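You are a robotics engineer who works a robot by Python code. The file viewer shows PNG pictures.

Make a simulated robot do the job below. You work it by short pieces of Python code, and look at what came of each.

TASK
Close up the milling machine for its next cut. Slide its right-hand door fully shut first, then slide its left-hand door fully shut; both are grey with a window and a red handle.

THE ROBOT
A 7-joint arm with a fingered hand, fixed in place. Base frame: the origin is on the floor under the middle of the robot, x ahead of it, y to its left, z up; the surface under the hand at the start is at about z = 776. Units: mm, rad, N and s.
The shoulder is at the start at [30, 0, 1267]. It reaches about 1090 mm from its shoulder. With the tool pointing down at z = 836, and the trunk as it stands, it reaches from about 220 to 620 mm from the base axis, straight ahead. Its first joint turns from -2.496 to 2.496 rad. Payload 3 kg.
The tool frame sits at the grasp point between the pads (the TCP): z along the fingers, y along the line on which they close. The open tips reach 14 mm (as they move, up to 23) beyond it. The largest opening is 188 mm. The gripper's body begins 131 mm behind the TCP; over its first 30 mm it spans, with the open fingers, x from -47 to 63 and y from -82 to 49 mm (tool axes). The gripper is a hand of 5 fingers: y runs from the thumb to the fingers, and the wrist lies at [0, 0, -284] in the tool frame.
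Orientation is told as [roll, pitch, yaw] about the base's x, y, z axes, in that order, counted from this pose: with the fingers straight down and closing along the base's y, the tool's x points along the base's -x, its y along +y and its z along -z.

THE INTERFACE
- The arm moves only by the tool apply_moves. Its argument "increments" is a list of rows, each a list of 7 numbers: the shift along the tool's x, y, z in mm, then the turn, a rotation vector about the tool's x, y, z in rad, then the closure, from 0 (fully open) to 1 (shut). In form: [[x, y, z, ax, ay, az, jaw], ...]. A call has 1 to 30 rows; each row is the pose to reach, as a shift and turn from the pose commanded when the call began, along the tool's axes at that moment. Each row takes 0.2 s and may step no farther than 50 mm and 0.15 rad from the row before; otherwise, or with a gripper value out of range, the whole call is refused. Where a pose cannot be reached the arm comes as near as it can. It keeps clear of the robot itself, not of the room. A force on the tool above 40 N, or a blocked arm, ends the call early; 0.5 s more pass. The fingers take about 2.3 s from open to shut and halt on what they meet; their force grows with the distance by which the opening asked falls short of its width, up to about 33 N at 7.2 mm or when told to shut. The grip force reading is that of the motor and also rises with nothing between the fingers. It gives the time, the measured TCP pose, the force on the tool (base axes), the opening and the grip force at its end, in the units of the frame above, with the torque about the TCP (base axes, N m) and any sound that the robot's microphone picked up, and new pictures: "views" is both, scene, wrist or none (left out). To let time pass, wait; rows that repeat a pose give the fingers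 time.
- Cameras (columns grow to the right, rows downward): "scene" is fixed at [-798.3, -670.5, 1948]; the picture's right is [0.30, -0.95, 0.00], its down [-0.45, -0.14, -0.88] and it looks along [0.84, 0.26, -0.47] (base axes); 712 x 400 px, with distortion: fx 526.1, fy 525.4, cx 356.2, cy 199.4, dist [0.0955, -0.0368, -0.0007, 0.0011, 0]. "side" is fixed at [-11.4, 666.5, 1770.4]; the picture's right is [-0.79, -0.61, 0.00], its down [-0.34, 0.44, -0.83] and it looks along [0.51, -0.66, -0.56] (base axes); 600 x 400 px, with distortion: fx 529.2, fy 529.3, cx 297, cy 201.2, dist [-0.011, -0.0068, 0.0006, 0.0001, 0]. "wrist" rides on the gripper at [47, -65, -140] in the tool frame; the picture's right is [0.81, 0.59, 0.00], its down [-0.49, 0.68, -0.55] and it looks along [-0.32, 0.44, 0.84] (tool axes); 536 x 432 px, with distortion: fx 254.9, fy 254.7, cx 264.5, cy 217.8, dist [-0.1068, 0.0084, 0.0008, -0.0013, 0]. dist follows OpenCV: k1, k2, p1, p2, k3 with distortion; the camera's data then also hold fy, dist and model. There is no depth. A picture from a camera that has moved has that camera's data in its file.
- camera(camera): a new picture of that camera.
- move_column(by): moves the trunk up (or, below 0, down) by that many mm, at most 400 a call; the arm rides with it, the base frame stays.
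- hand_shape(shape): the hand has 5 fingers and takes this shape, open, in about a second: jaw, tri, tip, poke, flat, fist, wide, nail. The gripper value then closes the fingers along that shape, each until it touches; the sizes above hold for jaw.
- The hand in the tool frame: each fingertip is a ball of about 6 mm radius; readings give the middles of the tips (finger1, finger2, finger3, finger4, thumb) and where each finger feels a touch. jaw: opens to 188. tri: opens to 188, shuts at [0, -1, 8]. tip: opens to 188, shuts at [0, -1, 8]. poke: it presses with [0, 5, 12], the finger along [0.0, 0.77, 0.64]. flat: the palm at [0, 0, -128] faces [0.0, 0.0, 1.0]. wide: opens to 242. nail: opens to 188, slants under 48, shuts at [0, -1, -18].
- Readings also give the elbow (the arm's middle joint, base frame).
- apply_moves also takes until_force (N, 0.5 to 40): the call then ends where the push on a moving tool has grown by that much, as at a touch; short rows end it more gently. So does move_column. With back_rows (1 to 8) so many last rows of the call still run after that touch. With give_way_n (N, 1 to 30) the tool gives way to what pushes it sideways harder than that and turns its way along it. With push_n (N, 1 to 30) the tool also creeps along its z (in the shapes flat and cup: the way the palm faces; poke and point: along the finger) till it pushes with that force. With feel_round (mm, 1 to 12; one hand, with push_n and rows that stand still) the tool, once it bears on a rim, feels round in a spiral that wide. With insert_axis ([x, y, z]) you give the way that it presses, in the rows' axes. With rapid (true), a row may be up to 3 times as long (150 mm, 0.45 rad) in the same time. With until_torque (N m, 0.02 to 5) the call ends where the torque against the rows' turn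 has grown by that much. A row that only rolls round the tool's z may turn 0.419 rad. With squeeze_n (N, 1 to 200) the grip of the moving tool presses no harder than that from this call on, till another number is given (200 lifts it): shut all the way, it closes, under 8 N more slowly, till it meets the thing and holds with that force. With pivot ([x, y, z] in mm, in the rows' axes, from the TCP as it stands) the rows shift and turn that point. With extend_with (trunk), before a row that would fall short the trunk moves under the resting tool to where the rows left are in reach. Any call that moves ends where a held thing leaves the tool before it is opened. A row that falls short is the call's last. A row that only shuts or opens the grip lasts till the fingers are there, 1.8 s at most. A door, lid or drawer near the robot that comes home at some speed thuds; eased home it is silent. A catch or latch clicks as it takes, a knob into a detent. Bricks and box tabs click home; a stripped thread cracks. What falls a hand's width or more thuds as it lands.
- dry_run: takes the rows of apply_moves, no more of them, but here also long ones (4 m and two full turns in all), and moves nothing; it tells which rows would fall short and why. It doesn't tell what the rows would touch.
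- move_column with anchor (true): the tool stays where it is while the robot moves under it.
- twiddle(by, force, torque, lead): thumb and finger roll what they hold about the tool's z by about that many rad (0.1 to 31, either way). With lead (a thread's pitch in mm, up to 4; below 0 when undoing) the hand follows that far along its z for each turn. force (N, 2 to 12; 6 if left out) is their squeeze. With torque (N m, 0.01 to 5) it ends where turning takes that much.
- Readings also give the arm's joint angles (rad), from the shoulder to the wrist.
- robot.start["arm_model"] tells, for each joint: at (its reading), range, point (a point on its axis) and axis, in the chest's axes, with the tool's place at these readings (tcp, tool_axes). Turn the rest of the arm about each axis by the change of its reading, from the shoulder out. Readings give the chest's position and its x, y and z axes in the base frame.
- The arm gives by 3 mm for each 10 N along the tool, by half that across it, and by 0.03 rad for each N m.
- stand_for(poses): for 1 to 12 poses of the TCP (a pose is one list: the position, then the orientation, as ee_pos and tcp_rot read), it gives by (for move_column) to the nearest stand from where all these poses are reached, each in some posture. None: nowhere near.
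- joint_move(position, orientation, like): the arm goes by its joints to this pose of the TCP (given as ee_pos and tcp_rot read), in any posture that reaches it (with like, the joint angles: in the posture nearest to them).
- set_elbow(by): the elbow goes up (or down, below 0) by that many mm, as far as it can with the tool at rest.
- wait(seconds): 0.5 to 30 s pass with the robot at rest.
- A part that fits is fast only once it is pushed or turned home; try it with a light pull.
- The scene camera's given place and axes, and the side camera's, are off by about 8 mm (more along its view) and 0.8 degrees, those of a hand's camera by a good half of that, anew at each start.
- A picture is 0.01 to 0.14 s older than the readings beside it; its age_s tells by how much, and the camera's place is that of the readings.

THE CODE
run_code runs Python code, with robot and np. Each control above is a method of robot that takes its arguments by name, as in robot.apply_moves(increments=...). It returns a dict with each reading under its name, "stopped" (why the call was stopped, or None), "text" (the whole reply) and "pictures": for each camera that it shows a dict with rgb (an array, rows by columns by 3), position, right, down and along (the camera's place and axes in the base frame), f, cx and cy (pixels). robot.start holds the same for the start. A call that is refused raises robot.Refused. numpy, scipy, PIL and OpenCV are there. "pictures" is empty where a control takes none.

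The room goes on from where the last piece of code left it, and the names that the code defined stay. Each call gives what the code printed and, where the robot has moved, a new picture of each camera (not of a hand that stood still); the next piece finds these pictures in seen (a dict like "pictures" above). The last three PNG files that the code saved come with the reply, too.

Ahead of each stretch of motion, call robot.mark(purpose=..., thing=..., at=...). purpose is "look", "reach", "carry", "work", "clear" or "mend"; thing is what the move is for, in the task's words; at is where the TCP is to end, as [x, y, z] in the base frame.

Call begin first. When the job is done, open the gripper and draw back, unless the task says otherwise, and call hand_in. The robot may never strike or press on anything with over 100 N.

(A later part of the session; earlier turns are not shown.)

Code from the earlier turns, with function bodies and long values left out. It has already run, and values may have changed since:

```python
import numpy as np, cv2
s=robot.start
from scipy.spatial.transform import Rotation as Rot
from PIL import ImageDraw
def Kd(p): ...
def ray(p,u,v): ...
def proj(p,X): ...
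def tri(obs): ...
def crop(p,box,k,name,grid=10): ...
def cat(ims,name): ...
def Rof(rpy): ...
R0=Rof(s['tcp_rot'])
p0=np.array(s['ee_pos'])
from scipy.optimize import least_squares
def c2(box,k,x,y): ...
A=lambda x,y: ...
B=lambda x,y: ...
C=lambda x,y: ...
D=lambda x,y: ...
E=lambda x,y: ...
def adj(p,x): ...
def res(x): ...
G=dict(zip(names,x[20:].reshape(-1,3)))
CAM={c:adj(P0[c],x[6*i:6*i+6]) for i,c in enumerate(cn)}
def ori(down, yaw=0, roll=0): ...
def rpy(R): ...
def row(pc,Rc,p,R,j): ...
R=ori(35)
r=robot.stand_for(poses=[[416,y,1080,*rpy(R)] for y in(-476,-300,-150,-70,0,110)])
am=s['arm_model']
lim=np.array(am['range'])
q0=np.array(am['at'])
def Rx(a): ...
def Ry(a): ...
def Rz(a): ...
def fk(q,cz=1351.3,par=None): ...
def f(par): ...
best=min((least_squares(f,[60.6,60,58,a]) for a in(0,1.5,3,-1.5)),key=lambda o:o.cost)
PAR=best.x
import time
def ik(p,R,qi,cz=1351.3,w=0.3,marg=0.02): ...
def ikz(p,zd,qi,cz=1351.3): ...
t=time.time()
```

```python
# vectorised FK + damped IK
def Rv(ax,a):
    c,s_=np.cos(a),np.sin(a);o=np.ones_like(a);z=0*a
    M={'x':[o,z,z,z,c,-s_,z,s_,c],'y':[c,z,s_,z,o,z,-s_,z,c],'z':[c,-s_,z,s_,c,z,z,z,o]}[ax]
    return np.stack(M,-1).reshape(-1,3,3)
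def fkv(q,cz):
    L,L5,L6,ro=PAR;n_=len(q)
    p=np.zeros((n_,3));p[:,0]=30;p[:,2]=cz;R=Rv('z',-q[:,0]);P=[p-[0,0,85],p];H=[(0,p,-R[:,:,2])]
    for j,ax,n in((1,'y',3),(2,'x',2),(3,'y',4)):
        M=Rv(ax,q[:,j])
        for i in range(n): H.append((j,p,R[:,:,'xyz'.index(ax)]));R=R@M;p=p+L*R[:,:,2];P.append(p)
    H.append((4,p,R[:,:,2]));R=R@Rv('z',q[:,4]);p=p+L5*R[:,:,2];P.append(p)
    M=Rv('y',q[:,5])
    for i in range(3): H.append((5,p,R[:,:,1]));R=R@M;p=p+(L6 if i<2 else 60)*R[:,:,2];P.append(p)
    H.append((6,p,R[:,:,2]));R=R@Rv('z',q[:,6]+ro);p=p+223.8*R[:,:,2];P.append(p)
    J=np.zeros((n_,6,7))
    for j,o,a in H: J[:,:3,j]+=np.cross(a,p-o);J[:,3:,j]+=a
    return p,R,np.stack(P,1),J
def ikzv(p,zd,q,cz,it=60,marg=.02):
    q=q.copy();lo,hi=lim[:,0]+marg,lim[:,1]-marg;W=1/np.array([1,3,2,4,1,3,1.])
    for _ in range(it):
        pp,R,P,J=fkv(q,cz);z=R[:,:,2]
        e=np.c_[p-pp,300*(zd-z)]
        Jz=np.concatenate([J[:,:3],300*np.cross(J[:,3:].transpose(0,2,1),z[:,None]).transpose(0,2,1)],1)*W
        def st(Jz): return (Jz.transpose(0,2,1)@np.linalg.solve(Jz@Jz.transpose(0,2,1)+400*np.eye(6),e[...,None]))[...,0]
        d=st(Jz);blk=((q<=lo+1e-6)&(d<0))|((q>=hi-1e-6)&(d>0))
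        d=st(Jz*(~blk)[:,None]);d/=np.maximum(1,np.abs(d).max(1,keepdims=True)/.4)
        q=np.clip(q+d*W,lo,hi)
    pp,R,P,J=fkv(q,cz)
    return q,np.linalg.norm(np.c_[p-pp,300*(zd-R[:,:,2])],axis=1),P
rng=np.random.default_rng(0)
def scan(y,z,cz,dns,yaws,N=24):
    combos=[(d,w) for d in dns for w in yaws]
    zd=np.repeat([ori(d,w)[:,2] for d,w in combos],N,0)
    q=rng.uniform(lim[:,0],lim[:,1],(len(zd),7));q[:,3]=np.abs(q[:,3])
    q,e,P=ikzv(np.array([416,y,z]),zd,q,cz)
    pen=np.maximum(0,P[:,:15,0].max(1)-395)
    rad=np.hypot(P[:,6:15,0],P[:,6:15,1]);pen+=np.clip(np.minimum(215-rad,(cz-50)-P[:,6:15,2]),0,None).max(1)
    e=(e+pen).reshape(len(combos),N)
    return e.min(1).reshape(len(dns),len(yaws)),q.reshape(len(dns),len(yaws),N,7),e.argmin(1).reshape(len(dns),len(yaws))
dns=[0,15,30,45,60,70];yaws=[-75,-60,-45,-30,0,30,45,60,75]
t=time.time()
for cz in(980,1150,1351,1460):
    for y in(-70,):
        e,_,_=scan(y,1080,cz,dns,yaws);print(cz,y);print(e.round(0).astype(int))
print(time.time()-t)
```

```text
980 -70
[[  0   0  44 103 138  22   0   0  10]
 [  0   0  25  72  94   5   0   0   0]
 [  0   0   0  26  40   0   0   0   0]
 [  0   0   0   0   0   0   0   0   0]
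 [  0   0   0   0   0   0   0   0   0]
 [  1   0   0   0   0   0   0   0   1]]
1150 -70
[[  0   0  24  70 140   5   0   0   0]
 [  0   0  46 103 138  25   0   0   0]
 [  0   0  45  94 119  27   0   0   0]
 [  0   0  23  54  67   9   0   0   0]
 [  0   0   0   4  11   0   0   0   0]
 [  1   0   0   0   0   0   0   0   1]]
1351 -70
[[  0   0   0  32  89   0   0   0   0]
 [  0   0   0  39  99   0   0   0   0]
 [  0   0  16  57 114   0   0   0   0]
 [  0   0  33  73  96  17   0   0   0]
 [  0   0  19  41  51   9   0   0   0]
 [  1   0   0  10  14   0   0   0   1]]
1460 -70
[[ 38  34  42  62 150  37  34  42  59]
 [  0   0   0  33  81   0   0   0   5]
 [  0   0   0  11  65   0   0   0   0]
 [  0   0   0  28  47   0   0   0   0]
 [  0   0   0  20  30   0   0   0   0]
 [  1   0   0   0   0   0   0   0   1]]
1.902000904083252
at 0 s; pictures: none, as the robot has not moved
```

```python
def onx(c,u,v,x):
    o,r=ray(CAM[c],u,v);return (o+r*(x-o[0])/r[0]).round(1)
def onz(c,u,v,z):
    o,r=ray(CAM[c],u,v);return (o+r*(z-o[2])/r[2]).round(1)
print('R door edge (scene)',[onx('scene',u,v,471) for u,v in((421.3,335),(428,220),(443.5,5))])
print('R door edge (side)',[onx('side',u,v,471) for u,v in((400,255),(414.5,130),(434,3))])
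print('L door edge (scene)',[onx('scene',u,v,469) for u,v in((281,303),(271,195),(252.5,3))])
print('L door edge (side)',[onx('side',u,v,469) for u,v in((298,200),(298,3))])
print('opening right',[onx('scene',u,v,452) for u,v in((563,330),(600,170),(638,5))])
print('opening right side',[onx('side',u,v,452) for u,v in((466,160),(482,80))])
print('opening left wrist',[onx('wrist',u,v,450) for u,v in((367,360),(376,395),(385,425))])
print('opening left side',[onx('side',u,v,450) for u,v in((2,338),(26,398))])
print('sill',[onx('scene',u,v,451) for u,v in((262,303),(400,333),(520,361))])
print('sill z798 side',[onz('side',u,v,800) for u,v in((274,397),(343,323),(400,263))])
print('sill z798 wrist',[onz('wrist',u,v,800) for u,v in((350,331),(265,240),(160,122))])
print('pendant',[onx('scene',660,178,x) for x in (0,100,200,300)])
dns=[0,10,20,30,40,50]
for cz in(1351,1460):
  for z in(1000,1090):
    yaws=[-60,-55,-50,-45,-40,-35,-30]
    e,_,_=scan(-75,z,cz,dns,yaws);print(cz,z,'L end');print(e.round(0).astype(int))
    yaws=[0,10,20,30,40]
    e,_,_=scan(-160,z,cz,dns,yaws);print(cz,z,'R end');print(e.round(0).astype(int))
```

```text
R door edge (scene) [array([ 471. , -443.3,  805.7]), array([ 471. , -441.2, 1220. ]), array([ 471. , -441. , 1782.1])]
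R door edge (side) [array([ 471. , -443.6,  800.3]), array([ 471. , -425.1, 1202.8]), array([ 471. , -436.6, 1496.8])]
L door edge (scene) [array([469. ,  41.4, 809.3]), array([ 469. ,   44.1, 1221.4]), array([ 469. ,   45.6, 1768.3])]
L door edge (side) [array([ 469. ,   41.5, 1247.7]), array([ 469. ,   42.5, 1586.6])]
opening right [array([ 452. , -831.4,  955.5]), array([ 452. , -833.3, 1435.1]), array([ 452. , -828.6, 1792.5])]
opening right side [array([ 452. , -804.1,  956.8]), array([ 452. , -801.9, 1219.3])]
opening left wrist [array([450. , 510.5, 877.3]), array([ 450. ,  489.5, 1006.3]), array([ 450. ,  494.3, 1095.5])]
opening left side [array([ 450. ,  557.7, 1362.4]), array([ 450. ,  560.6, 1268.5])]
sill [array([451. , 104. , 807.4]), array([ 451. , -379.7,  812.2]), array([ 451. , -737.8,  812.8])]
sill z798 side [array([458.1, 138.6, 800. ]), array([ 457.5, -126.8,  800. ]), array([ 454.4, -412.7,  800. ])]
sill z798 wrist [array([456. , 418.2, 800. ]), array([ 459. , -110.3,  800. ]), array([ 454.5, -480.7,  800. ])]
pendant [array([   0. , -850.6, 1618.5]), array([ 100. , -873.5, 1577.3]), array([ 200. , -896.4, 1536. ]), array([ 300. , -919.3, 1494.7])]
1351 1000 L end
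[[14 15 19 24 30 38 55]
 [ 0  0  0  0  0 10 40]
 [ 0  0  0  0  0  3 25]
 [ 0  0  0  0  0  3 29]
 [ 0  0  0  2 14 26 38]
 [ 0  0  0 12 23 34 45]]
1351 1000 R end
[[35 22 15 14 19]
 [13  0  0  0  0]
 [ 3  0  0  0  0]
 [ 0  0  0  0  0]
 [20  0  0  0  0]
 [24  2  0  0  0]]
1351 1090 L end
[[ 0  0  0  0  0 12 36]
 [ 0  0  0  0  0  9 37]
 [ 0  0  0  0 12 24 48]
 [ 0  0  7 22 37 51 64]
 [ 0  5 20 35 49 64 78]
 [ 0  9 22 34 46 57 68]]
1351 1090 R end
[[14  0  0  0  0]
 [12  0  0  0  0]
 [22  0  0  0  0]
 [47 17  0  0  0]
 [56 27  0  0  0]
 [46 23  0  0  0]]
1460 1000 L end
[[ 88  89  91  95 100 105 112]
 [ 50  52  54  58  63  69  75]
 [ 12  14  17  21  27  33  41]
 [  0   0   0   0   0   0  14]
 [  0   0   0   0   0   0   0]
 [  0   0   0   0   0   0   0]]
1460 1000 R end
[[103  93  88  88  92]
 [ 66  56  51  50  54]
 [ 29  19  13  12  16]
 [  0   0   0   0   0]
 [  0   0   0   0   0]
 [  0   0   0   0   0]]
1460 1090 L end
[[27 28 31 36 42 49 59]
 [ 0  0  0  0  6 15 45]
 [ 0  0  0  0  0  3 26]
 [ 0  0  0  0  0  0 18]
 [ 0  0  0  0  4 16 27]
 [ 0  0  0  4 15 26 37]]
1460 1090 R end
[[47 34 27 26 32]
 [18  0  0  0  0]
 [ 5  0  0  0  0]
 [ 0  0  0  0  0]
 [10  0  0  0  0]
 [16  0  0  0  0]]
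at 0 s; pictures: none, as the robot has not moved
```

```python
mid=lim.mean(1);half=(lim[:,1]-lim[:,0])/2
def ikv(p,Rt,q,cz=1351.3,it=40,marg=.005,null=0.0):
    q=np.atleast_2d(q).copy();lo,hi=lim[:,0]+marg,lim[:,1]-marg
    for k in range(it):
        pp,R,P,J=fkv(q,cz)
        e=np.c_[p-pp,300*Rot.from_matrix(Rt@R.transpose(0,2,1)).as_rotvec()]
        J[:,3:]*=300;J=J*half
        def st(J,m):
            Ji=J.transpose(0,2,1)@np.linalg.inv(J@J.transpose(0,2,1)+50*np.eye(6))
            g=-(null if k<it-6 else 0)*((q-mid)/half)**5*m
            return (Ji@(e-(J@g[...,None])[...,0])[...,None])[...,0]+g
        d=st(J,1);blk=((q<=lo+1e-6)&(d<0))|((q>=hi-1e-6)&(d>0))
        d=st(J*(~blk)[:,None],~blk);d/=np.maximum(1,np.abs(d).max(1,keepdims=True)/.2)
        q=np.clip(q+d*half,lo,hi)
    pp,R,P,J=fkv(q,cz)
    return q,np.linalg.norm(np.c_[p-pp,300*Rot.from_matrix(Rt@R.transpose(0,2,1)).as_rotvec()],axis=1),P
def interp(pa,Ra,pb,Rb,n):
    rv=Rot.from_matrix(Ra.T@Rb).as_rotvec()
    return [(np.array(pa)+(np.array(pb)-pa)*t,Ra@Rot.from_rotvec(rv*t).as_matrix()) for t in np.arange(1,n+1)/n]
def follow(path,q,cz=1351.3,null=.1,show=1):
    out=[]
    for i,(p,R) in enumerate(path):
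        q,e,P=ikv(np.array(p,float),R,q,cz,it=16,null=null);P=P[0]
        rad=np.hypot(P[6:15,0],P[6:15,1]);low=P[6:15,2]<cz-50
        out.append((q[0],e[0],P))
        if show and (i%show==0 or i==len(path)-1): print(np.round(p),q[0].round(2),f'e{e[0]:.0f} xmax{P[:15,0].max():.0f} xmin{P[:,0].min():.0f} ymin{P[:,1].min():.0f} ymax{P[:,1].max():.0f} rad{rad[low].min() if low.any() else 999:.0f}')
    return out
for dn,yw,z in((20,20,1050),(25,25,1040),(20,30,1060),(30,25,1020)):
    R=ori(dn,yw,180);g=np.array([418,-476,z]);pre=g-80*R[:,2]
    path=interp(p0,R0,pre,R,12)+interp(pre,R,g,R,2)+interp(g,R,[417,-130,z],R,10)
    print(dn,yw,z);o=follow(path,q0,show=6)
    r=robot.dry_run(increments=[row(p0,R0,p,Rr,.6) for p,Rr in path]);print(r['text'][:400])
```

```text
20 20 1050
[ 273. -399. 1183.] [ 0.75  0.25  0.27  0.3  -0.36  0.42 -2.36] e0 xmax276 xmin30 ymin-438 ymax0 rad999
[ 313. -455. 1126.] [ 1.54  0.53 -0.1   0.04  0.74  0.68 -1.4 ] e79 xmax229 xmin30 ymin-587 ymax0 rad590
[ 383. -489. 1064.] [ 1.47  0.62  0.04  0.06  1.13  0.55 -0.61] e0 xmax185 xmin30 ymin-580 ymax0 rad435
[ 418. -303. 1050.] [ 1.34  0.48  0.06  0.39  1.28  0.42 -1.41] e0 xmax220 xmin30 ymin-407 ymax0 rad411
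[ 417. -130. 1050.] [ 1.21  0.47  0.16  0.56  1.5   0.36 -2.13] e0 xmax219 xmin30 ymin-338 ymax0 rad277
would fall short: row 5, 6, 7, 8, 9, 10, 11, 12, 13, 14, 15, 16, 17 (row 5: joint 6 at its end (1 is at the shoulder); short by 13.0 mm and 0.175 rad; another posture of the arm reaches the last pose; with extend_with the robot looks for a place from which the rows are in reach)
fingertips at the last pose, as now bent (base frame): [[444.0, -86.0, 1136.0], [471.0, -196.0, 1102.0], [433.0, -210.0,
25 25 1040
[ 273. -399. 1183.] [ 0.75  0.24  0.27  0.31 -0.37  0.42 -2.35] e0 xmax277 xmin30 ymin-435 ymax0 rad999
[ 316. -458. 1123.] [ 1.47  0.52 -0.08  0.03  0.66  0.68 -1.38] e65 xmax238 xmin30 ymin-586 ymax0 rad596
[ 385. -491. 1057.] [ 1.28  0.64  0.15  0.    1.1   0.6  -0.52] e10 xmax201 xmin30 ymin-594 ymax0 rad437
[ 418. -303. 1040.] [ 1.19  0.47  0.16  0.36  1.09  0.4  -1.29] e0 xmax234 xmin30 ymin-423 ymax0 rad437
[ 417. -130. 1040.] [ 1.11  0.45  0.25  0.55  1.36  0.3  -2.  ] e0 xmax233 xmin30 ymin-339 ymax0 rad301
would fall short: row 5, 6, 7, 8, 9, 10, 11, 12, 13, 14, 15, 16, 17 (row 5: joint 6 at its end (1 is at the shoulder); short by 9.0 mm and 0.122 rad; another posture of the arm reaches the last pose; with extend_with the robot looks for a place from which the rows are in reach)
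fingertips at the last pose, as now bent (base frame): [[447.0, -81.0, 1122.0], [481.0, -189.0, 1090.0], [435.0, -210.0, 
20 30 1060
[ 273. -400. 1184.] [ 0.75  0.25  0.27  0.3  -0.37  0.43 -2.36] e0 xmax279 xmin30 ymin-437 ymax0 rad999
[ 317. -462. 1131.] [ 1.28  0.5   0.05  0.06  0.58  0.68 -1.53] e78 xmax237 xmin30 ymin-579 ymax0 rad588
[ 385. -495. 1074.] [ 1.41  0.59  0.06  0.01  1.05  0.63 -0.56] e89 xmax205 xmin30 ymin-609 ymax0 rad609
[ 418. -303. 1060.] [ 1.4   0.49 -0.02  0.32  1.16  0.45 -1.2 ] e0 xmax235 xmin30 ymin-449 ymax0 rad460
[ 417. -130. 1060.] [ 1.22  0.45  0.05  0.52  1.41  0.38 -1.87] e0 xmax235 xmin30 ymin-348 ymax0 rad322
would fall short: row 5, 6, 7, 8, 9, 10, 11, 12, 13, 14, 15, 16, 17, 18, 19, 20, 21 (row 5: joint 6 at its end (1 is at the shoulder); short by 19.0 mm and 0.244 rad; another posture of the arm reaches the last pose; with extend_with the robot looks for a place from which the rows are in reach)
fingertips at the last pose, as now bent (base frame): [[437.0, -82.0, 1146.0], [482.0, -185.0, 1112.0],
30 25 1020
[ 273. -399. 1182.] [ 0.75  0.24  0.27  0.31 -0.38  0.41 -2.33] e0 xmax277 xmin30 ymin-432 ymax0 rad999
[ 318. -457. 1115.] [ 1.42  0.54 -0.05  0.    0.6   0.68 -1.32] e37 xmax240 xmin30 ymin-593 ymax0 rad607
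[ 387. -491. 1040.] [ 1.4   0.64  0.04 -0.    0.99  0.56 -0.47] e0 xmax211 xmin30 ymin-594 ymax0 rad440
[ 418. -303. 1020.] [ 1.21  0.47  0.11  0.37  1.15  0.37 -1.29] e0 xmax242 xmin30 ymin-418 ymax0 rad437
[ 417. -130. 1020.] [ 1.08  0.44  0.21  0.55  1.53  0.29 -2.06] e0 xmax241 xmin30 ymin-334 ymax0 rad304
would fall short: row 6, 7, 8, 9, 10, 11, 12, 13, 14, 15, 16 (row 6: joint 6 at its end (1 is at the shoulder); short by 17.0 mm and 0.244 rad; another posture of the arm reaches the last pose; with extend_with the robot looks for a place from which the rows are in reach)
fingertips at the last pose, as now bent (base frame): [[454.0, -78.0, 1098.0], [484.0, -187.0, 1067.0], [431.0, -212.0, 965.0]
at 0 s; pictures: scene, wrist, side
```

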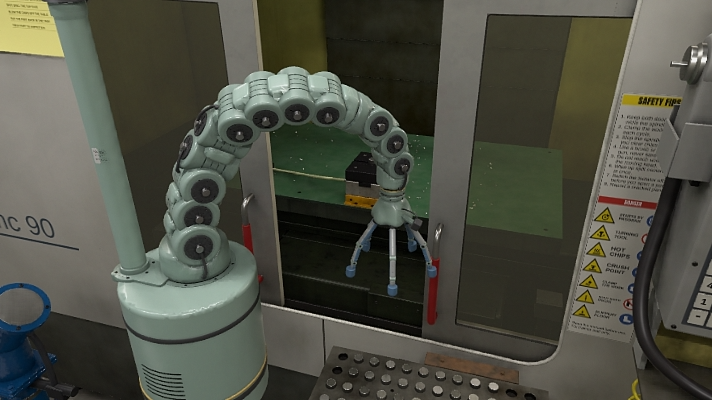

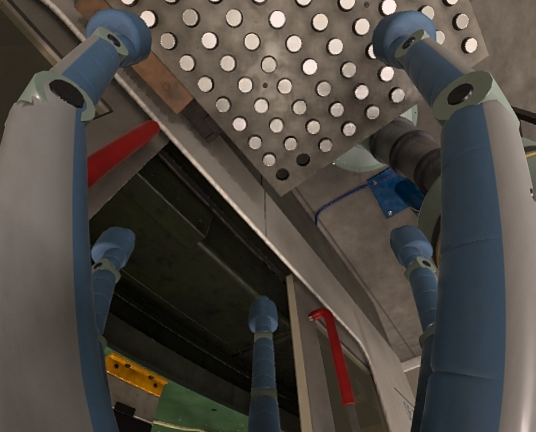

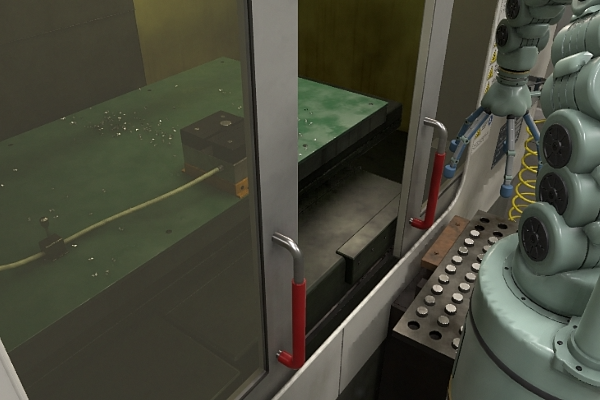

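```python
def bestq(p,R,cz=1351.3,N=40,seed=None):
    q=rng.uniform(lim[:,0],lim[:,1],(N,7));q[:,3]=np.abs(q[:,3])*.9
    if seed is not None: q=seed+rng.normal(0,.2,(N,7))*half
    q,e,P=ikv(np.array(p,float),R,q,cz,it=40,null=.15)
    m=(1-np.abs(q-mid)/half).min(1)
    rad=np.where(P[:,6:15,2]<cz-50,np.hypot(P[:,6:15,0],P[:,6:15,1]),999).min(1)
    sc_=np.where(e<1,m,-e/100)-np.maximum(0,235-rad)/100
    i=sc_.argmax();return sc_[i],q[i],rad[i]
t=time.time()
for z in(1010,1050,1090):
  for dn in(15,25,35):
    o=[]
    for yw in(0,10,20,30):
        R=ori(dn,yw,180)
        a=bestq(np.array([418,-476,z])-70*R[:,2],R,N=16,seed=np.array([1.3,.55,.05,.1,1,.5,-.6]))[0]
        b=bestq([417,-140,z],R,N=16,seed=np.array([1.1,.45,.2,.55,1.4,.3,-2]))[0]
        o.append(f'{yw}:({a:.2f},{b:.2f})')
    print('R',z,dn,*o)
for z in(1010,1050,1090):
  for dn in(10,20,30):
    o=[]
    for yw in(-40,-45,-50,-55):
        R=ori(dn,yw,0)
        b=bestq([416,-80,z],R,N=24)
        o.append(f'{yw}:({b[0]:.2f},{b[2]:.0f})')
    print('L',z,dn,*o,b[1].round(2))
print(time.time()-t)
```

```text
R 1010 15 0:(0.16,-0.38) 10:(0.05,0.15) 20:(-0.33,0.19) 30:(-0.68,0.20)
R 1010 25 0:(0.29,-0.30) 10:(0.20,0.13) 20:(0.03,0.24) 30:(-0.37,0.32)
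R 1010 35 0:(0.40,-0.24) 10:(0.32,0.04) 20:(0.20,0.14) 30:(-0.15,0.26)
R 1050 15 0:(0.25,-0.39) 10:(0.15,0.16) 20:(-0.14,0.27) 30:(-0.62,0.28)
R 1050 25 0:(0.37,-0.43) 10:(0.28,0.05) 20:(0.13,0.16) 30:(-0.29,0.28)
R 1050 35 0:(0.48,-0.39) 10:(0.39,-0.12) 20:(0.27,0.08) 30:(-0.04,0.20)
R 1090 15 0:(0.33,-0.51) 10:(0.23,0.08) 20:(0.04,0.19) 30:(-0.49,0.32)
R 1090 25 0:(0.44,-0.47) 10:(0.34,-0.10) 20:(0.21,0.09) 30:(-0.37,0.22)
R 1090 35 0:(0.52,-0.56) 10:(0.42,-0.26) 20:(0.30,0.03) 30:(0.05,0.15)
L 1010 10 -40:(-0.02,225) -45:(0.10,248) -50:(0.12,272) -55:(0.13,296) [-0.89  0.58  0.03  0.45 -1.44  0.44  1.96]
L 1010 20 -40:(0.11,230) -45:(0.21,251) -50:(0.24,274) -55:(0.28,297) [-1.06  0.5   0.39  0.5   1.16 -0.47 -1.21]
L 1010 30 -40:(0.05,235) -45:(0.10,256) -50:(0.15,279) -55:(0.20,301) [-0.51  0.46 -0.38  0.55 -1.27  0.23  2.05]
L 1050 10 -40:(0.06,225) -45:(0.20,248) -50:(0.22,272) -55:(0.22,296) [-1.02  0.53  0.2   0.49  1.51 -0.47 -1.17]
L 1050 20 -40:(0.03,231) -45:(0.12,252) -50:(0.18,274) -55:(0.23,297) [-0.62  0.47 -0.31  0.54 -1.16  0.3   1.97]
L 1050 30 -40:(-0.12,249) -45:(0.02,259) -50:(0.07,278) -55:(0.13,301) [-0.59  0.41 -0.35  0.59 -1.31  0.21  2.06]
L 1090 10 -40:(0.01,225) -45:(0.16,248) -50:(0.21,272) -55:(0.27,296) [-0.62  0.49 -0.37  0.52 -0.95  0.36  1.86]
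L 1090 20 -40:(-0.06,234) -45:(0.04,252) -50:(0.10,274) -55:(0.16,297) [-0.66  0.43 -0.36  0.57 -1.06  0.26  1.91]
L 1090 30 -40:(-0.30,267) -45:(-0.16,275) -50:(0.01,280) -55:(0.07,300) [-0.65  0.36 -0.32  0.61  1.8  -0.2  -1.12]
5.203293800354004
at 0 s; pictures: none, as the robot has not moved
```

```python
def axd(c,u,v,ctr=(0,0)):
    o,r=ray(CAM[c],u,v);t=-((o[:2]-ctr)@r[:2])/(r[:2]@r[:2]);X=o+t*r;return X.round(0),round(float(np.hypot(*(X[:2]-ctr))))
print(axd('scene',120,300),axd('scene',261,300),axd('scene',267,380),axd('scene',139,380),axd('side',470,320))
def hand_pts(p,R,r,shape='tri'):
    out=[]
    for k,a in enumerate((-18,54,126,198,270)):
        d=np.array([np.cos(np.radians(a)),np.sin(np.radians(a)),0])
        rr,zz=(r+5,8) if (shape=='jaw' or k in(1,2,4)) else (150,-20)
        b=35*d+[0,0,-131];t=rr*d+[0,0,zz];kn=(b+t)/2+d*18
        for u in(0,.5,1): out.append((*(b+(kn-b)*u),12))
        for u in(.5,1): out.append((*(kn+(t-kn)*u),12))
    out+=[(0,0,-155,52),(47,-65,-140,25),(0,0,-200,40)]
    o=np.array(out,float);return p+o[:,:3]@R.T,o[:,3]
def segd(X,a,b):
    a,b=np.array(a,float),np.array(b,float);t=np.clip((X-a)@(b-a)/((b-a)@(b-a)),0,1);return np.linalg.norm(X-a-t[:,None]*(b-a),axis=1)
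def clear(q,r,hy=(-476,110),cz=1351.3,shape='tri'):
    p,R,P=fk(q,cz);X,rad=hand_pts(p,R,r,shape)
    X=np.r_[X,P[5:15]];rad=np.r_[rad,[65]*5,[55]*5]
    door=(np.where(X[:,2]<830,450,469)-X[:,0]-rad).min()
    hd=min((np.minimum(segd(X,[417,y,905],[417,y,1200]),np.minimum(segd(X,[417,y,1210],[470,y,1210]),segd(X,[417,y,905],[470,y,905])))-12-rad).min() for y in hy)
    tray=(np.maximum(X[:,2]-805,X[:,1]+185)-rad).min()
    body=(np.maximum(np.hypot(X[:,0],X[:,1])-168,X[:,2]-1250)-rad).min()
    return np.array([door,hd,tray,body])
RR=ori(20,16,180);gR=np.array([418,-476,1050.])
preR=gR-75*RR[:,2]
_,qpre,_=bestq(preR,RR,seed=np.array([1.3,.55,.05,.1,1,.5,-.6]));print(qpre,_)
for t in np.linspace(0,1,11):
    q=q0+(qpre-q0)*t;p,R,P=fk(q);print(p.round(0),R[:,2].round(2),clear(q,100-65*t).round(0),P[:,1].min().round())
```

```text
(array([-108.,   98., 1243.]), 146) (array([  77., -124., 1157.]), 146) (array([  75., -120.,  900.]), 141) (array([-110.,   99., 1015.]), 148) (array([ 135.,   30., 1149.]), 138)
[ 1.521  0.576  0.047  0.128  1.112  0.534 -0.735] 481.3658830138234
[ 266. -388. 1192.] [ 0. -0. -1.] [ 49.  18. 367. 185.] -388.0
[ 253. -388. 1168.] [ 0.01  0.11 -0.99] [ 85.  21. 333. 190.] -419.0
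[ 250. -388. 1146.] [ 0.06  0.21 -0.98] [118.  68. 303. 178.] -447.0
[ 254. -391. 1126.] [ 0.13  0.29 -0.95] [117.  88. 278. 154.] -473.0
[ 264. -398. 1107.] [ 0.23  0.35 -0.91] [117.  70. 255. 153.] -496.0
[ 279. -407. 1090.] [ 0.34  0.39 -0.86] [118.  59. 220. 175.] -517.0
[ 295. -420. 1076.] [ 0.46  0.4  -0.79] [106.  53. 187. 170.] -534.0
[ 312. -436. 1067.] [ 0.58  0.4  -0.71] [ 93.  43. 159. 149.] -548.0
[ 328. -454. 1063.] [ 0.7   0.37 -0.61] [ 85.  22. 139. 131.] -559.0
[ 342. -474. 1066.] [ 0.81  0.32 -0.48] [ 82.  22. 129.  99.] -566.0
[ 350. -495. 1076.] [ 0.9   0.26 -0.34] [ 83.  37. 131.  83.] -569.0
at 0 s; pictures: none, as the robot has not moved
```

```python
def hand_local(r,shape='tri'):
    X,rad=hand_pts(np.zeros(3),np.eye(3),r,shape);return X,rad
def clearv(Q,r,hy,cz=1351.3,shape='tri'):
    p,R,P,J=fkv(Q,cz);Xl,rad=hand_local(r,shape)
    X=np.concatenate([p[:,None]+np.einsum('nij,kj->nki',R,Xl),P[:,5:15]],1);rad=np.r_[rad,[65]*5,[55]*5]
    n,k,_=X.shape;F=X.reshape(-1,3)
    door=(469-F[:,0]).reshape(n,k)-rad
    hd=np.min([np.minimum(segd(F,[417,y,905],[417,y,1200]),np.minimum(segd(F,[417,y,1210],[470,y,1210]),segd(F,[417,y,905],[470,y,905]))) for y in hy],0).reshape(n,k)-12-rad
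    tray=(F[:,2]-815).reshape(n,k)-rad
    body=np.maximum(np.hypot(F[:,0],F[:,1])-148,F[:,2]-1250).reshape(n,k)-rad
    sh=np.min([segd(F,[30,0,1250],[30,0,1400])],0).reshape(n,k)-75-rad; sh[:,-10:-5]=200
    return np.stack([door,hd,tray,np.minimum(body,sh)],1),p,R
def plan(Qi,pa,Ra,pb,Rb,r,hy,want=(45,30,50,35),fixa=None):
    N=len(Qi);W=np.array([1,3,2,4,.5,2,.4]);ramp=np.clip(np.minimum(np.arange(N),np.arange(N)[::-1])/3,.3,1)
    def f(x):
        Q=x.reshape(N,7);c,p,R=clearv(Q,r,hy)
        pen=np.sqrt((np.maximum(0,np.array(want)[None,:,None]*ramp[:,None,None]-c)**2).sum(2)+1e-6)
        o=[(np.diff(Q,axis=0)*W*40).ravel(),(np.diff(Q,2,axis=0)*W*150).ravel(),(np.diff(p,axis=0)*.35).ravel(),(np.diff(p,2,axis=0)*1.).ravel(),(np.diff(R,axis=0)*60).ravel(),pen.ravel()*2,
           np.maximum(0,np.abs(Q-mid)/half-.82).ravel()*300,10*(p[0]-pa),10*(p[-1]-pb),2000*(R[0]-Ra).ravel(),2000*(R[-1]-Rb).ravel()]
        if fixa is not None:o.append(1000*(Q[0]-fixa))
        return np.concatenate(o)
    o=least_squares(f,Qi.ravel(),max_nfev=40);return o.x.reshape(N,7),o.cost
def showQ(Q,r,hy):
    c,p,R=clearv(Q,r,hy)
    for i in range(len(Q)):print(p[i].round(0),R[i][:,2].round(2),Q[i].round(2),c[i].min(1).round(0))
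RL=ori(18,-45,0);gL=np.array([415,110,1035.]);preL=gL-70*RL[:,2]
relR=np.array([417,-155,1050.])-45*RR[:,2]
m,qa,_=bestq(relR,RR,seed=np.array([1.1,.45,.2,.55,1.4,.3,-2]));print(m,qa)
PL={}
for nm,sd_ in(('A',[-1.2,.5,.2,.4,1.4,-.47,-1.2]),('B',[-1.,.5,-.2,.4,-1.3,.4,1.5])):
    m,qb,_=bestq(preL,RL,seed=np.array(sd_),N=8);print(nm,m,qb)
    t=np.linspace(0,1,19)[:,None];Qi=qa+(qb-qa)*t+np.sin(np.pi*t)*np.array([0,-.3,0,0,0,0,0])
    t0=time.time();Q,c=plan(Qi,relR,RR,preL,RL,38,(-155,110));print(c,time.time()-t0);showQ(Q,38,(-155,110));PL[nm]=Q
```

```text
0.1720138662790761 [ 1.335  0.458  0.349  0.565  1.112  0.271 -2.01 ]
A 0.3184896272302432 [-1.569  0.476  0.234  0.395  1.911 -0.452 -1.664]
4070.281164953427 7.120055437088013
[ 376. -167. 1065.] [ 0.9   0.26 -0.34] [ 1.56  0.43 -0.29  0.57  1.91  0.5  -2.01] [ 56.  20. 111.  66.]
[ 362. -169. 1044.] [ 0.83  0.32 -0.47] [ 1.53  0.41 -0.3   0.57  1.9   0.46 -1.96] [64. 22. 98. 86.]
[ 348. -171. 1023.] [ 0.73  0.35 -0.58] [ 1.47  0.38 -0.32  0.56  1.91  0.43 -1.91] [ 73.  26.  90. 102.]
[ 336. -170. 1004.] [ 0.62  0.37 -0.69] [ 1.38  0.37 -0.33  0.56  1.92  0.39 -1.87] [ 79.  29.  86. 108.]
[ 326. -165.  987.] [ 0.49  0.37 -0.79] [ 1.28  0.35 -0.35  0.56  1.94  0.35 -1.82] [ 86.  30.  86. 109.]
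[ 320. -158.  972.] [ 0.36  0.34 -0.87] [ 1.14  0.34 -0.37  0.56  1.96  0.31 -1.77] [ 93.  31.  90. 109.]
[ 316. -147.  959.] [ 0.23  0.3  -0.93] [ 0.99  0.33 -0.38  0.56  1.99  0.28 -1.7 ] [ 98.  34.  97. 110.]
[ 315. -134.  948.] [ 0.11  0.21 -0.97] [ 0.81  0.33 -0.39  0.56  2.02  0.24 -1.63] [ 75.  29. 107. 112.]
[ 319. -119.  941.] [ 0.02  0.1  -0.99] [ 0.61  0.33 -0.4   0.57  2.07  0.19 -1.54] [ 52.  34. 102. 114.]
[ 324. -101.  937.] [-0.04 -0.04 -1.  ] [ 0.38  0.34 -0.4   0.57  2.12  0.14 -1.46] [ 42.  38. 100. 115.]
[328. -80. 936.] [-0.05 -0.19 -0.98] [ 0.15  0.35 -0.38  0.57  2.18  0.09 -1.39] [ 45.  42.  97. 114.]
[331. -56. 940.] [-0.02 -0.34 -0.94] [-0.08  0.36 -0.36  0.56  2.24  0.03 -1.35] [ 62.  40.  82. 111.]
[333. -31. 948.] [ 0.04 -0.47 -0.88] [-0.31  0.37 -0.32  0.55  2.29 -0.03 -1.32] [ 77.  30.  69. 106.]
[334.  -4. 960.] [ 0.13 -0.57 -0.81] [-0.52  0.39 -0.29  0.54  2.33 -0.1  -1.31] [ 84.  42.  62. 102.]
[336.  25. 975.] [ 0.24 -0.64 -0.73] [-0.71  0.41 -0.25  0.52  2.35 -0.17 -1.33] [ 84.  30.  60. 100.]
[338.  56. 992.] [ 0.35 -0.69 -0.63] [-0.88  0.42 -0.21  0.5   2.36 -0.23 -1.38] [ 80.  30.  63. 101.]
[ 343.   88. 1012.] [ 0.47 -0.71 -0.53] [-1.03  0.44 -0.17  0.47  2.35 -0.3  -1.45] [ 75.  19.  71. 107.]
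[ 353.  123. 1034.] [ 0.58 -0.7  -0.43] [-1.15  0.46 -0.13  0.44  2.31 -0.37 -1.55] [ 66.   8.  83. 117.]
[ 368.  157. 1057.] [ 0.67 -0.67 -0.31] [-1.24  0.48 -0.09  0.4   2.24 -0.43 -1.66] [ 54.  38. 100. 133.]
B 0.31513215435703934 [-1.284  0.478 -0.049  0.404 -0.95   0.433  1.484]
3902.347823610725 8.438435554504395
[ 376. -167. 1065.] [ 0.9   0.26 -0.34] [ 1.34  0.46  0.34  0.56  1.13  0.27 -2.02] [ 56.  20. 111.  66.]
[ 357. -154. 1061.] [ 0.81  0.38 -0.44] [ 1.32  0.42  0.31  0.56  1.    0.24 -1.85] [ 69.  13. 114.  87.]
[ 338. -142. 1057.] [ 0.7   0.46 -0.54] [ 1.27  0.38  0.28  0.56  0.87  0.21 -1.68] [ 82.  18. 121.  91.]
[ 326. -130. 1055.] [ 0.56  0.52 -0.64] [ 1.18  0.34  0.24  0.56  0.76  0.19 -1.5 ] [ 91.  29. 132.  89.]
[ 318. -117. 1054.] [ 0.42  0.54 -0.73] [ 1.07  0.31  0.21  0.56  0.66  0.17 -1.32] [ 97.  42. 146.  91.]
[ 314. -104. 1053.] [ 0.27  0.52 -0.81] [ 0.93  0.29  0.17  0.56  0.56  0.16 -1.12] [100.  43. 163.  95.]
[ 312.  -90. 1054.] [ 0.12  0.47 -0.88] [ 0.77  0.26  0.14  0.56  0.46  0.15 -0.91] [ 97.  47. 182.  99.]
[ 311.  -74. 1055.] [-0.    0.38 -0.93] [ 0.6   0.25  0.1   0.56  0.35  0.14 -0.68] [ 90.  43. 203. 103.]
[ 311.  -58. 1056.] [-0.11  0.26 -0.96] [ 0.42  0.23  0.05  0.56  0.25  0.14 -0.44] [ 73.  43. 210. 106.]
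[ 310.  -40. 1058.] [-0.17  0.12 -0.98] [ 0.23  0.22  0.01  0.56  0.14  0.14 -0.19] [ 52.  62. 214. 107.]
[ 309.  -21. 1059.] [-0.2  -0.03 -0.98] [ 0.04  0.22 -0.03  0.57  0.04  0.14  0.05] [ 44.  84. 216. 106.]
[ 308.   -1. 1061.] [-0.2  -0.18 -0.96] [-0.16  0.23 -0.07  0.56 -0.06  0.15  0.3 ] [ 47.  49. 214. 104.]
[ 308.   20. 1061.] [-0.15 -0.33 -0.93] [-0.35  0.24 -0.11  0.55 -0.15  0.17  0.54] [ 61.  29. 213. 104.]
[ 311.   41. 1061.] [-0.08 -0.47 -0.88] [-0.54  0.26 -0.13  0.54 -0.24  0.2   0.76] [ 82.  31. 194. 107.]
[ 315.   63. 1060.] [ 0.04 -0.59 -0.8 ] [-0.71  0.29 -0.16  0.51 -0.33  0.23  0.95] [ 91.  34. 171. 112.]
[ 322.   85. 1059.] [ 0.18 -0.68 -0.71] [-0.85  0.33 -0.18  0.49 -0.43  0.28  1.12] [ 93.  30. 150. 120.]
[ 334.  108. 1058.] [ 0.34 -0.73 -0.59] [-0.97  0.38 -0.19  0.46 -0.53  0.32  1.26] [ 82.  19. 130. 123.]
[ 350.  132. 1057.] [ 0.51 -0.73 -0.46] [-1.07  0.43 -0.19  0.43 -0.66  0.38  1.37] [ 68.  15. 113. 128.]
[ 368.  157. 1057.] [ 0.67 -0.67 -0.31] [-1.14  0.48 -0.19  0.4  -0.8   0.43  1.45] [ 54.  38. 100. 133.]
at 0 s; pictures: none, as the robot has not moved
```

```python
def poses(Q): 
    p,R,_,_=fkv(np.array(Q),1351.3);return list(zip(p,R))
app=poses([q0+(qpre-q0)*t for t in np.linspace(0,1,9)[1:]])
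path=app+[(gR,RR),([417,-300,1050],RR),([417,-140,1050],RR)]+poses(PL['B'][::2])+[(gL,RL),([416,0,1035],RL),([416,-85,1035],RL),(np.array([416,-85,1035])-45*RL[:,2],RL)]
r=robot.dry_run(increments=[row(p0,R0,p,Rr,.6) for p,Rr in path]);print(len(path),r['text'])
```

```text
25 every row is in reach
fingertips at the last pose, as now bent (base frame): [[349.0, -60.0, 956.0], [436.0, 11.0, 990.0], [462.0, -15.0, 1102.0], [390.0, -102.0, 1136.0], [321.0, -130.0, 1046.0]]
at 0 s; pictures: scene, wrist, side
```

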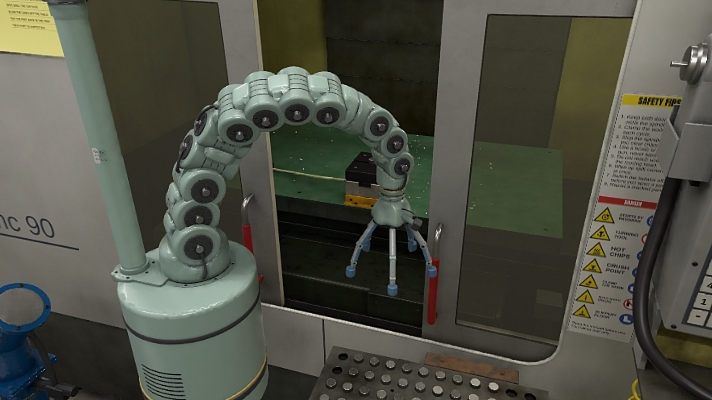

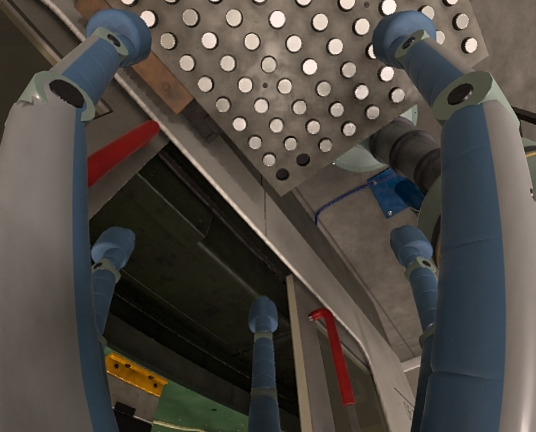

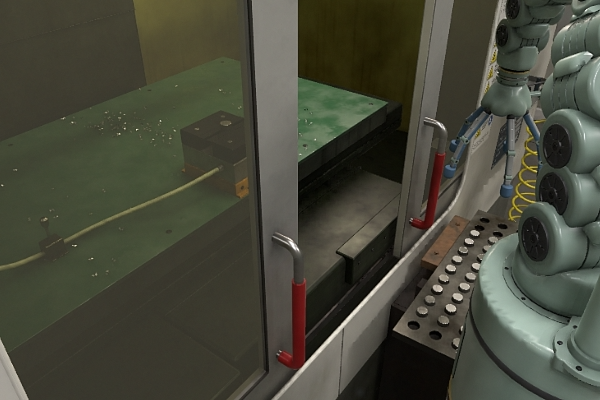

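```python
def clear_pose(p,R,r,hy,shape):
    X,rad=hand_pts(np.array(p),R,r,shape)
    hd=min((np.minimum(segd(X,[417,y,905],[417,y,1200]),np.minimum(segd(X,[417,y,1210],[470,y,1210]),segd(X,[417,y,905],[470,y,905])))-12-rad).min() for y in hy)
    return round((469-X[:,0]-rad).min()),round(hd)
preR=gR-85*RR[:,2]
_,qpre,_=bestq(preR,RR,seed=qpre,N=10)
n=19;u=np.linspace(0,1,n+1)[1:];tt=0.6*u+0.4*(3*u**2-2*u**3)
app=poses([q0+(qpre-q0)*t for t in tt])
app=[(p+np.array([-14,0,0])*np.sin(np.pi*t**1.6),R) for (p,R),t in zip(app,tt)];app[-1]=(preR,RR)
pp,Rp=p0,R0
for p,R in app:
    print(p.round(),clear_pose(p,R,100,(-476,110),'jaw'),round(np.linalg.norm(p-pp)),round(Rot.from_matrix(Rp.T@R).magnitude(),3));pp,Rp=p,R
print(clear_pose(preR,RR,100,(-476,110),'tri'))
print(robot.dry_run(increments=[row(p0,R0,p,Rr,0) for p,Rr in app])['text'])
```

```text
[ 260. -388. 1184.] (102, 52) 11 0.128
[ 254. -388. 1174.] (115, 57) 11 0.145
[ 249. -388. 1164.] (117, 67) 11 0.161
[ 246. -389. 1153.] (113, 81) 12 0.174
[ 245. -390. 1141.] (109, 97) 12 0.183
[ 245. -392. 1130.] (107, 85) 12 0.189
[ 248. -395. 1118.] (106, 67) 12 0.192
[ 252. -400. 1107.] (106, 53) 13 0.192
[ 259. -406. 1096.] (107, 46) 14 0.19
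[ 266. -413. 1087.] (109, 45) 14 0.186
[ 275. -422. 1079.] (95, 51) 15 0.181
[ 285. -431. 1073.] (84, 46) 15 0.174
[ 295. -441. 1068.] (75, 20) 15 0.165
[ 305. -452. 1066.] (69, 5) 15 0.156
[ 315. -462. 1066.] (65, 10) 14 0.145
[ 324. -472. 1068.] (63, 27) 13 0.133
[ 331. -482. 1071.] (62, 45) 12 0.12
[ 337. -490. 1075.] (63, 35) 11 0.105
[ 341. -498. 1079.] (65, 25) 10 0.089
(65, 44)
every row is in reach
fingertips at the last pose, as now bent (base frame): [[371.0, -456.0, 1166.0], [390.0, -567.0, 1132.0], [351.0, -578.0, 1021.0], [308.0, -474.0, 987.0], [321.0, -399.0, 1076.0]]
at 0 s; pictures: scene, wrist, side
```

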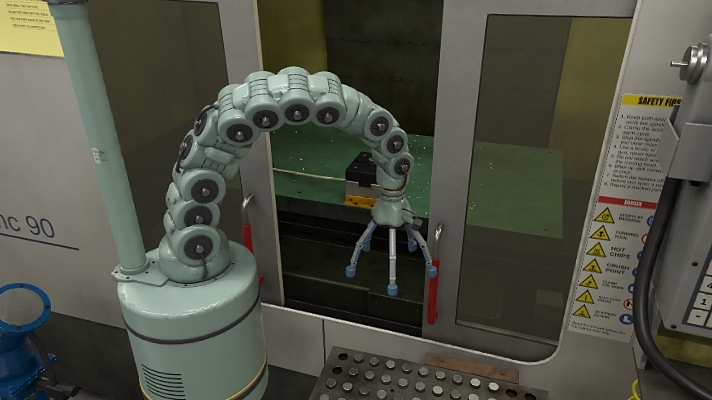

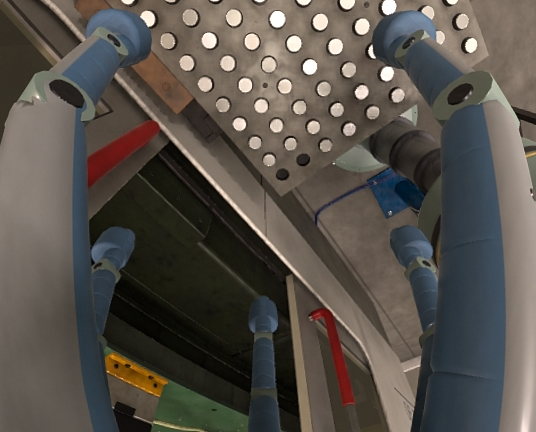

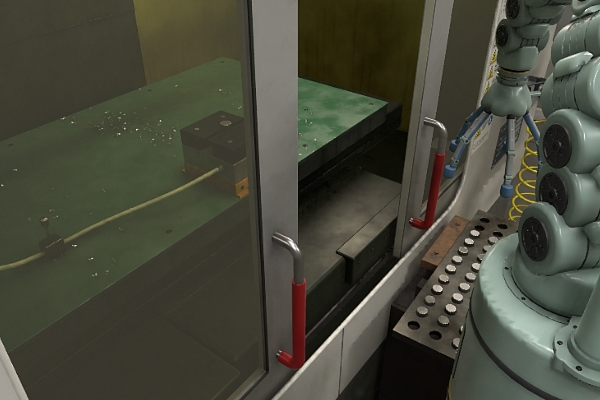

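```python
from scipy.interpolate import CubicSpline
def plan2(Qi,pa,Ra,pb,Rb,r,hy,shape,want=(45,35,50,35),fixa=None,rampn=2):
    N=len(Qi);W=np.array([1,3,2,4,.5,2,.4]);ramp=np.clip(np.minimum(np.arange(N),np.arange(N)[::-1])/rampn,.3,1)
    def f(x):
        Q=x.reshape(N,7);Qh=np.empty((2*N-1,7));Qh[::2]=Q;Qh[1::2]=(Q[1:]+Q[:-1])/2
        c,p,R=clearv(Qh,r,hy,shape=shape);p=p[::2];R=R[::2]
        rp=np.interp(np.arange(2*N-1)/2,np.arange(N),ramp)
        pen=np.sqrt((np.maximum(0,np.array(want)[None,:,None]*rp[:,None,None]-c)**2).sum(2)+1e-6)
        o=[(np.diff(Q,axis=0)*W*40).ravel(),(np.diff(Q,2,axis=0)*W*150).ravel(),(np.diff(p,axis=0)*.35).ravel(),(np.diff(p,2,axis=0)*1.).ravel(),(np.diff(R,axis=0)*60).ravel(),(np.diff(R,2,axis=0)*150).ravel(),pen.ravel()*2,
           np.maximum(0,np.abs(Q-mid)/half-.82).ravel()*300,10*(p[0]-pa),10*(p[-1]-pb),2000*(R[0]-Ra).ravel(),2000*(R[-1]-Rb).ravel()]
        if fixa is not None:o.append(1000*(Q[0]-fixa))
        return np.concatenate(o)
    o=least_squares(f,Qi.ravel(),max_nfev=50);return o.x.reshape(N,7),o.cost
def resample(Q,da=.135,dp=35,ease=True):
    cs=CubicSpline(np.linspace(0,1,len(Q)),Q);t=np.linspace(0,1,400);p,R,_,_=fkv(cs(t),1351.3)
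    ds=np.maximum(np.linalg.norm(np.diff(p,axis=0),axis=1)/dp,Rot.from_matrix(R[:-1].transpose(0,2,1)@R[1:]).magnitude()/da)
    S=np.r_[0,np.cumsum(ds)];n=int(np.ceil(S[-1]+1.2));w=np.ones(n)
    if ease:w[0]=.6;w[-2]=.8;w[-1]=.4
    tt=np.interp(np.cumsum(w)/w.sum()*S[-1],S,t);return poses(cs(tt))
t=np.linspace(0,1,15)[:,None]
Q,c=plan2(q0+(qpre-q0)*t,p0,R0,preR,RR,100,(-476,110),'jaw',fixa=q0,rampn=1)
app=resample(Q);app[-1]=(preR,RR)
pp,Rp=p0,R0
for p,R in app:
    print(p.round(),clear_pose(p,R,100,(-476,110),'jaw'),round(np.linalg.norm(p-pp)),round(Rot.from_matrix(Rp.T@R).magnitude(),3));pp,Rp=p,R
print(robot.dry_run(increments=[row(p0,R0,p,Rr,0) for p,Rr in app])['text'],Q[-1])
```

```text
[ 265. -390. 1190.] (95, 48) 3 0.078
[ 263. -392. 1185.] (101, 46) 5 0.13
[ 262. -393. 1180.] (108, 48) 5 0.13
[ 261. -395. 1175.] (105, 54) 5 0.13
[ 261. -398. 1170.] (100, 61) 6 0.13
[ 260. -401. 1165.] (97, 71) 6 0.13
[ 260. -404. 1160.] (95, 80) 6 0.13
[ 260. -407. 1155.] (94, 66) 6 0.13
[ 260. -411. 1150.] (94, 54) 6 0.13
[ 261. -415. 1146.] (96, 44) 6 0.13
[ 262. -420. 1141.] (98, 38) 7 0.13
[ 263. -425. 1136.] (101, 38) 7 0.13
[ 265. -430. 1131.] (105, 42) 7 0.13
[ 267. -436. 1126.] (109, 50) 8 0.13
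[ 270. -442. 1122.] (114, 61) 8 0.13
[ 274. -449. 1117.] (111, 59) 9 0.13
[ 278. -456. 1112.] (106, 46) 10 0.13
[ 284. -463. 1107.] (101, 37) 10 0.13
[ 292. -470. 1102.] (95, 34) 12 0.13
[ 302. -476. 1096.] (89, 38) 13 0.13
[ 313. -483. 1091.] (81, 46) 14 0.13
[ 326. -490. 1086.] (74, 53) 15 0.13
[ 336. -495. 1081.] (68, 34) 12 0.104
[ 341. -498. 1079.] (65, 25) 6 0.052
every row is in reach
fingertips at the last pose, as now bent (base frame): [[371.0, -456.0, 1166.0], [390.0, -567.0, 1132.0], [351.0, -578.0, 1021.0], [308.0, -474.0, 987.0], [321.0, -399.0, 1076.0]] [ 1.511  0.575  0.065  0.125  1.1    0.542 -0.733]
at 0 s; pictures: scene, wrist, side
```

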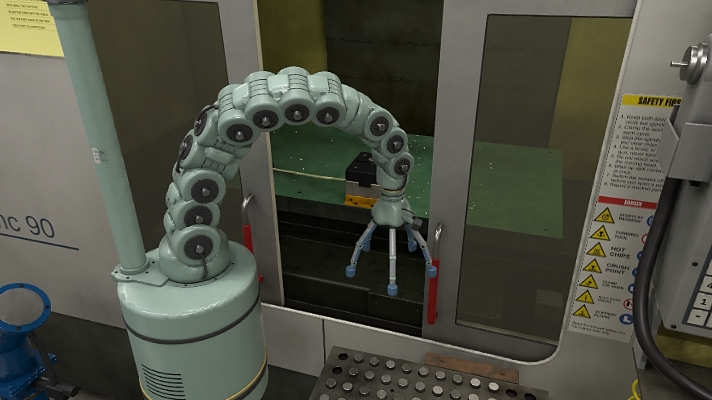

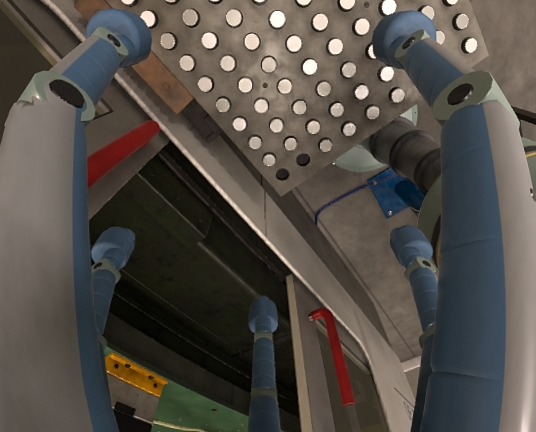

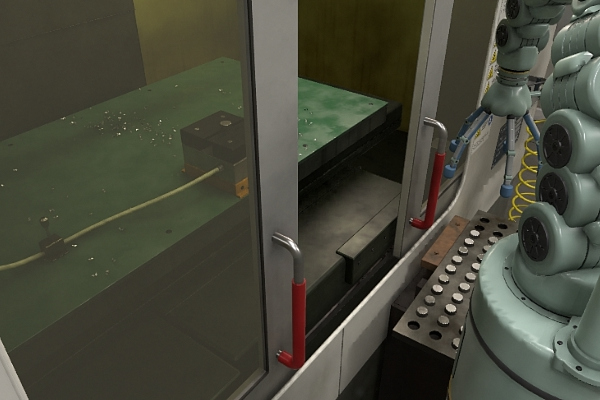

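```python
cur=[p0.copy(),R0.copy()]
def go(path,jaws,**kw):
    global last
    if np.isscalar(jaws): jaws=[jaws]*len(path)
    last=robot.apply_moves(increments=[row(cur[0],cur[1],p,R,j) for (p,R),j in zip(path,jaws)],**kw)
    if last['stopped'] is None: cur[:]=[np.array(path[-1][0],float),path[-1][1]]
    else: cur[:]=[np.array(last['ee_pos']),Rof(last['tcp_rot'])]
    print(last['text']);return last
robot.mark(purpose='reach',thing="right-hand door's red handle",at=[418,-476,1050])
r=go(app,0)
if r['stopped'] is None:
    r=robot.hand_shape(shape='tri');print(r['text'])
print(rpy(RR),preR)
```

```text
clock: 5.3
ee_pos: [340.2, -497.7, 1079.0]
tcp_rot: [0.0, 1.227, -2.864]
ft_force: [0.2, -0.7, -0.5]
wrist_torque: [0.01, 0.0, -0.03]
finger_gap: 187.7
grasp_force: 0.0
shape: jaw
fingertips: [[95.6, -30.8, 8.2], [58.9, 81.1, 8.0], [-58.8, 81.1, 7.2], [-95.0, -30.7, 8.9], [0.3, -99.4, 7.7]]
joint angles: [1.316, 0.567, 0.202, 0.126, 1.084, 0.571, -0.749]
elbow: [32.2, -428.4, 1325.3]
joints allow a turn about the tool's z of: [3.665, -2.269]
trunk travel left (down, up): [-375.0, 115.0]
chest position: [-0.6, -0.1, 1338.2]
chest axes: [[1.0, 0.0, 0.0001], [0.0, 1.0, 0.0], [-0.0001, 0.0, 1.0]]
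clock: 6.2
ee_pos: [340.4, -495.8, 1077.9]
tcp_rot: [0.005, 1.225, -2.859]
ft_force: [0.8, 0.2, -0.2]
wrist_torque: [0.04, -0.01, -0.03]
finger_gap: 187.8
grasp_force: 0.0
shape: tri
fingertips: [[134.4, -43.3, -14.1], [58.9, 81.1, 8.0], [-58.8, 81.1, 7.2], [-132.5, -42.6, -14.2], [0.3, -99.4, 7.7]]
joint angles: [1.316, 0.567, 0.202, 0.126, 1.082, 0.571, -0.75]
elbow: [32.2, -428.4, 1325.3]
trunk travel left (down, up): [-361.0, 129.0]
chest position: [-0.5, 0.0, 1338.1]
chest axes: [[1.0, 0.0, 0.0], [0.0, 1.0, 0.0], [0.0, 0.0, 1.0]]
[ 0.     1.222 -2.862] [ 341.22  -498.016 1079.072]
at 6 s; pictures: scene, wrist, side
```

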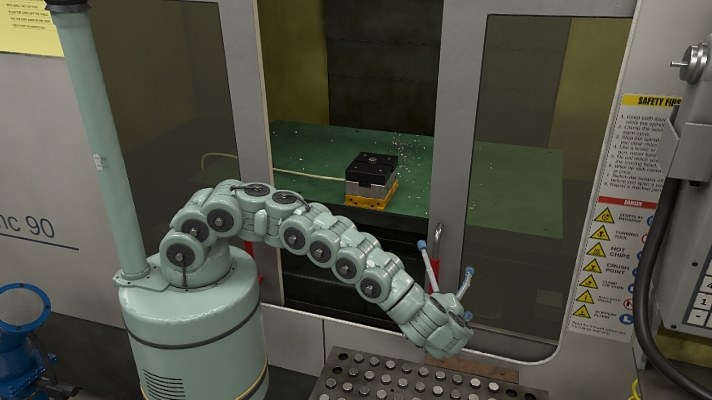

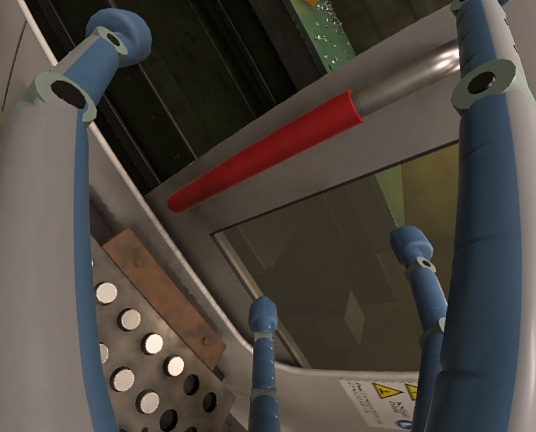

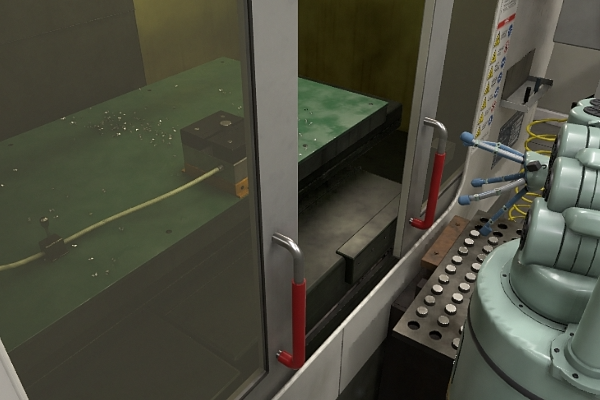

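```python
W1=seen['wrist'];S1=dict(seen);st1=r
print({k:v for k,v in W1.items() if k!='rgb'})
im=crop(W1,(130,10,480,260),4,None);d=ImageDraw.Draw(im)
for X in [[418,-476,z] for z in(905,950,1000,1050,1100,1135,1170)]+[G['Rwin'],G['cu'],G['screw']]:
    u,v=proj(W1,X)[0];x_,y_=(u-130+.5)*4,(v-10+.5)*4;d.ellipse([x_-3,y_-3,x_+3,y_+3],fill='cyan')
im.save('a.png')
crop(W1,(80,200,330,432),4,'b.png')
crop(seen['side'],(400,100,560,260),6,'c.png')
```

```text
{'position': array([ 211.5, -466. , 1170.2]), 'right': array([ 0.426, -0.489,  0.761]), 'down': array([-0.467, -0.84 , -0.277]), 'along': array([ 0.775, -0.237, -0.586]), 'f': 254.9, 'cx': 264.5, 'cy': 217.8, 'fy': 254.7, 'dist': array([-0.107,  0.008,  0.001, -0.001,  0.   ]), 'model': 'radial', 'age_s': 0.044}
at 6 s; pictures: a.png, b.png, c.png
```

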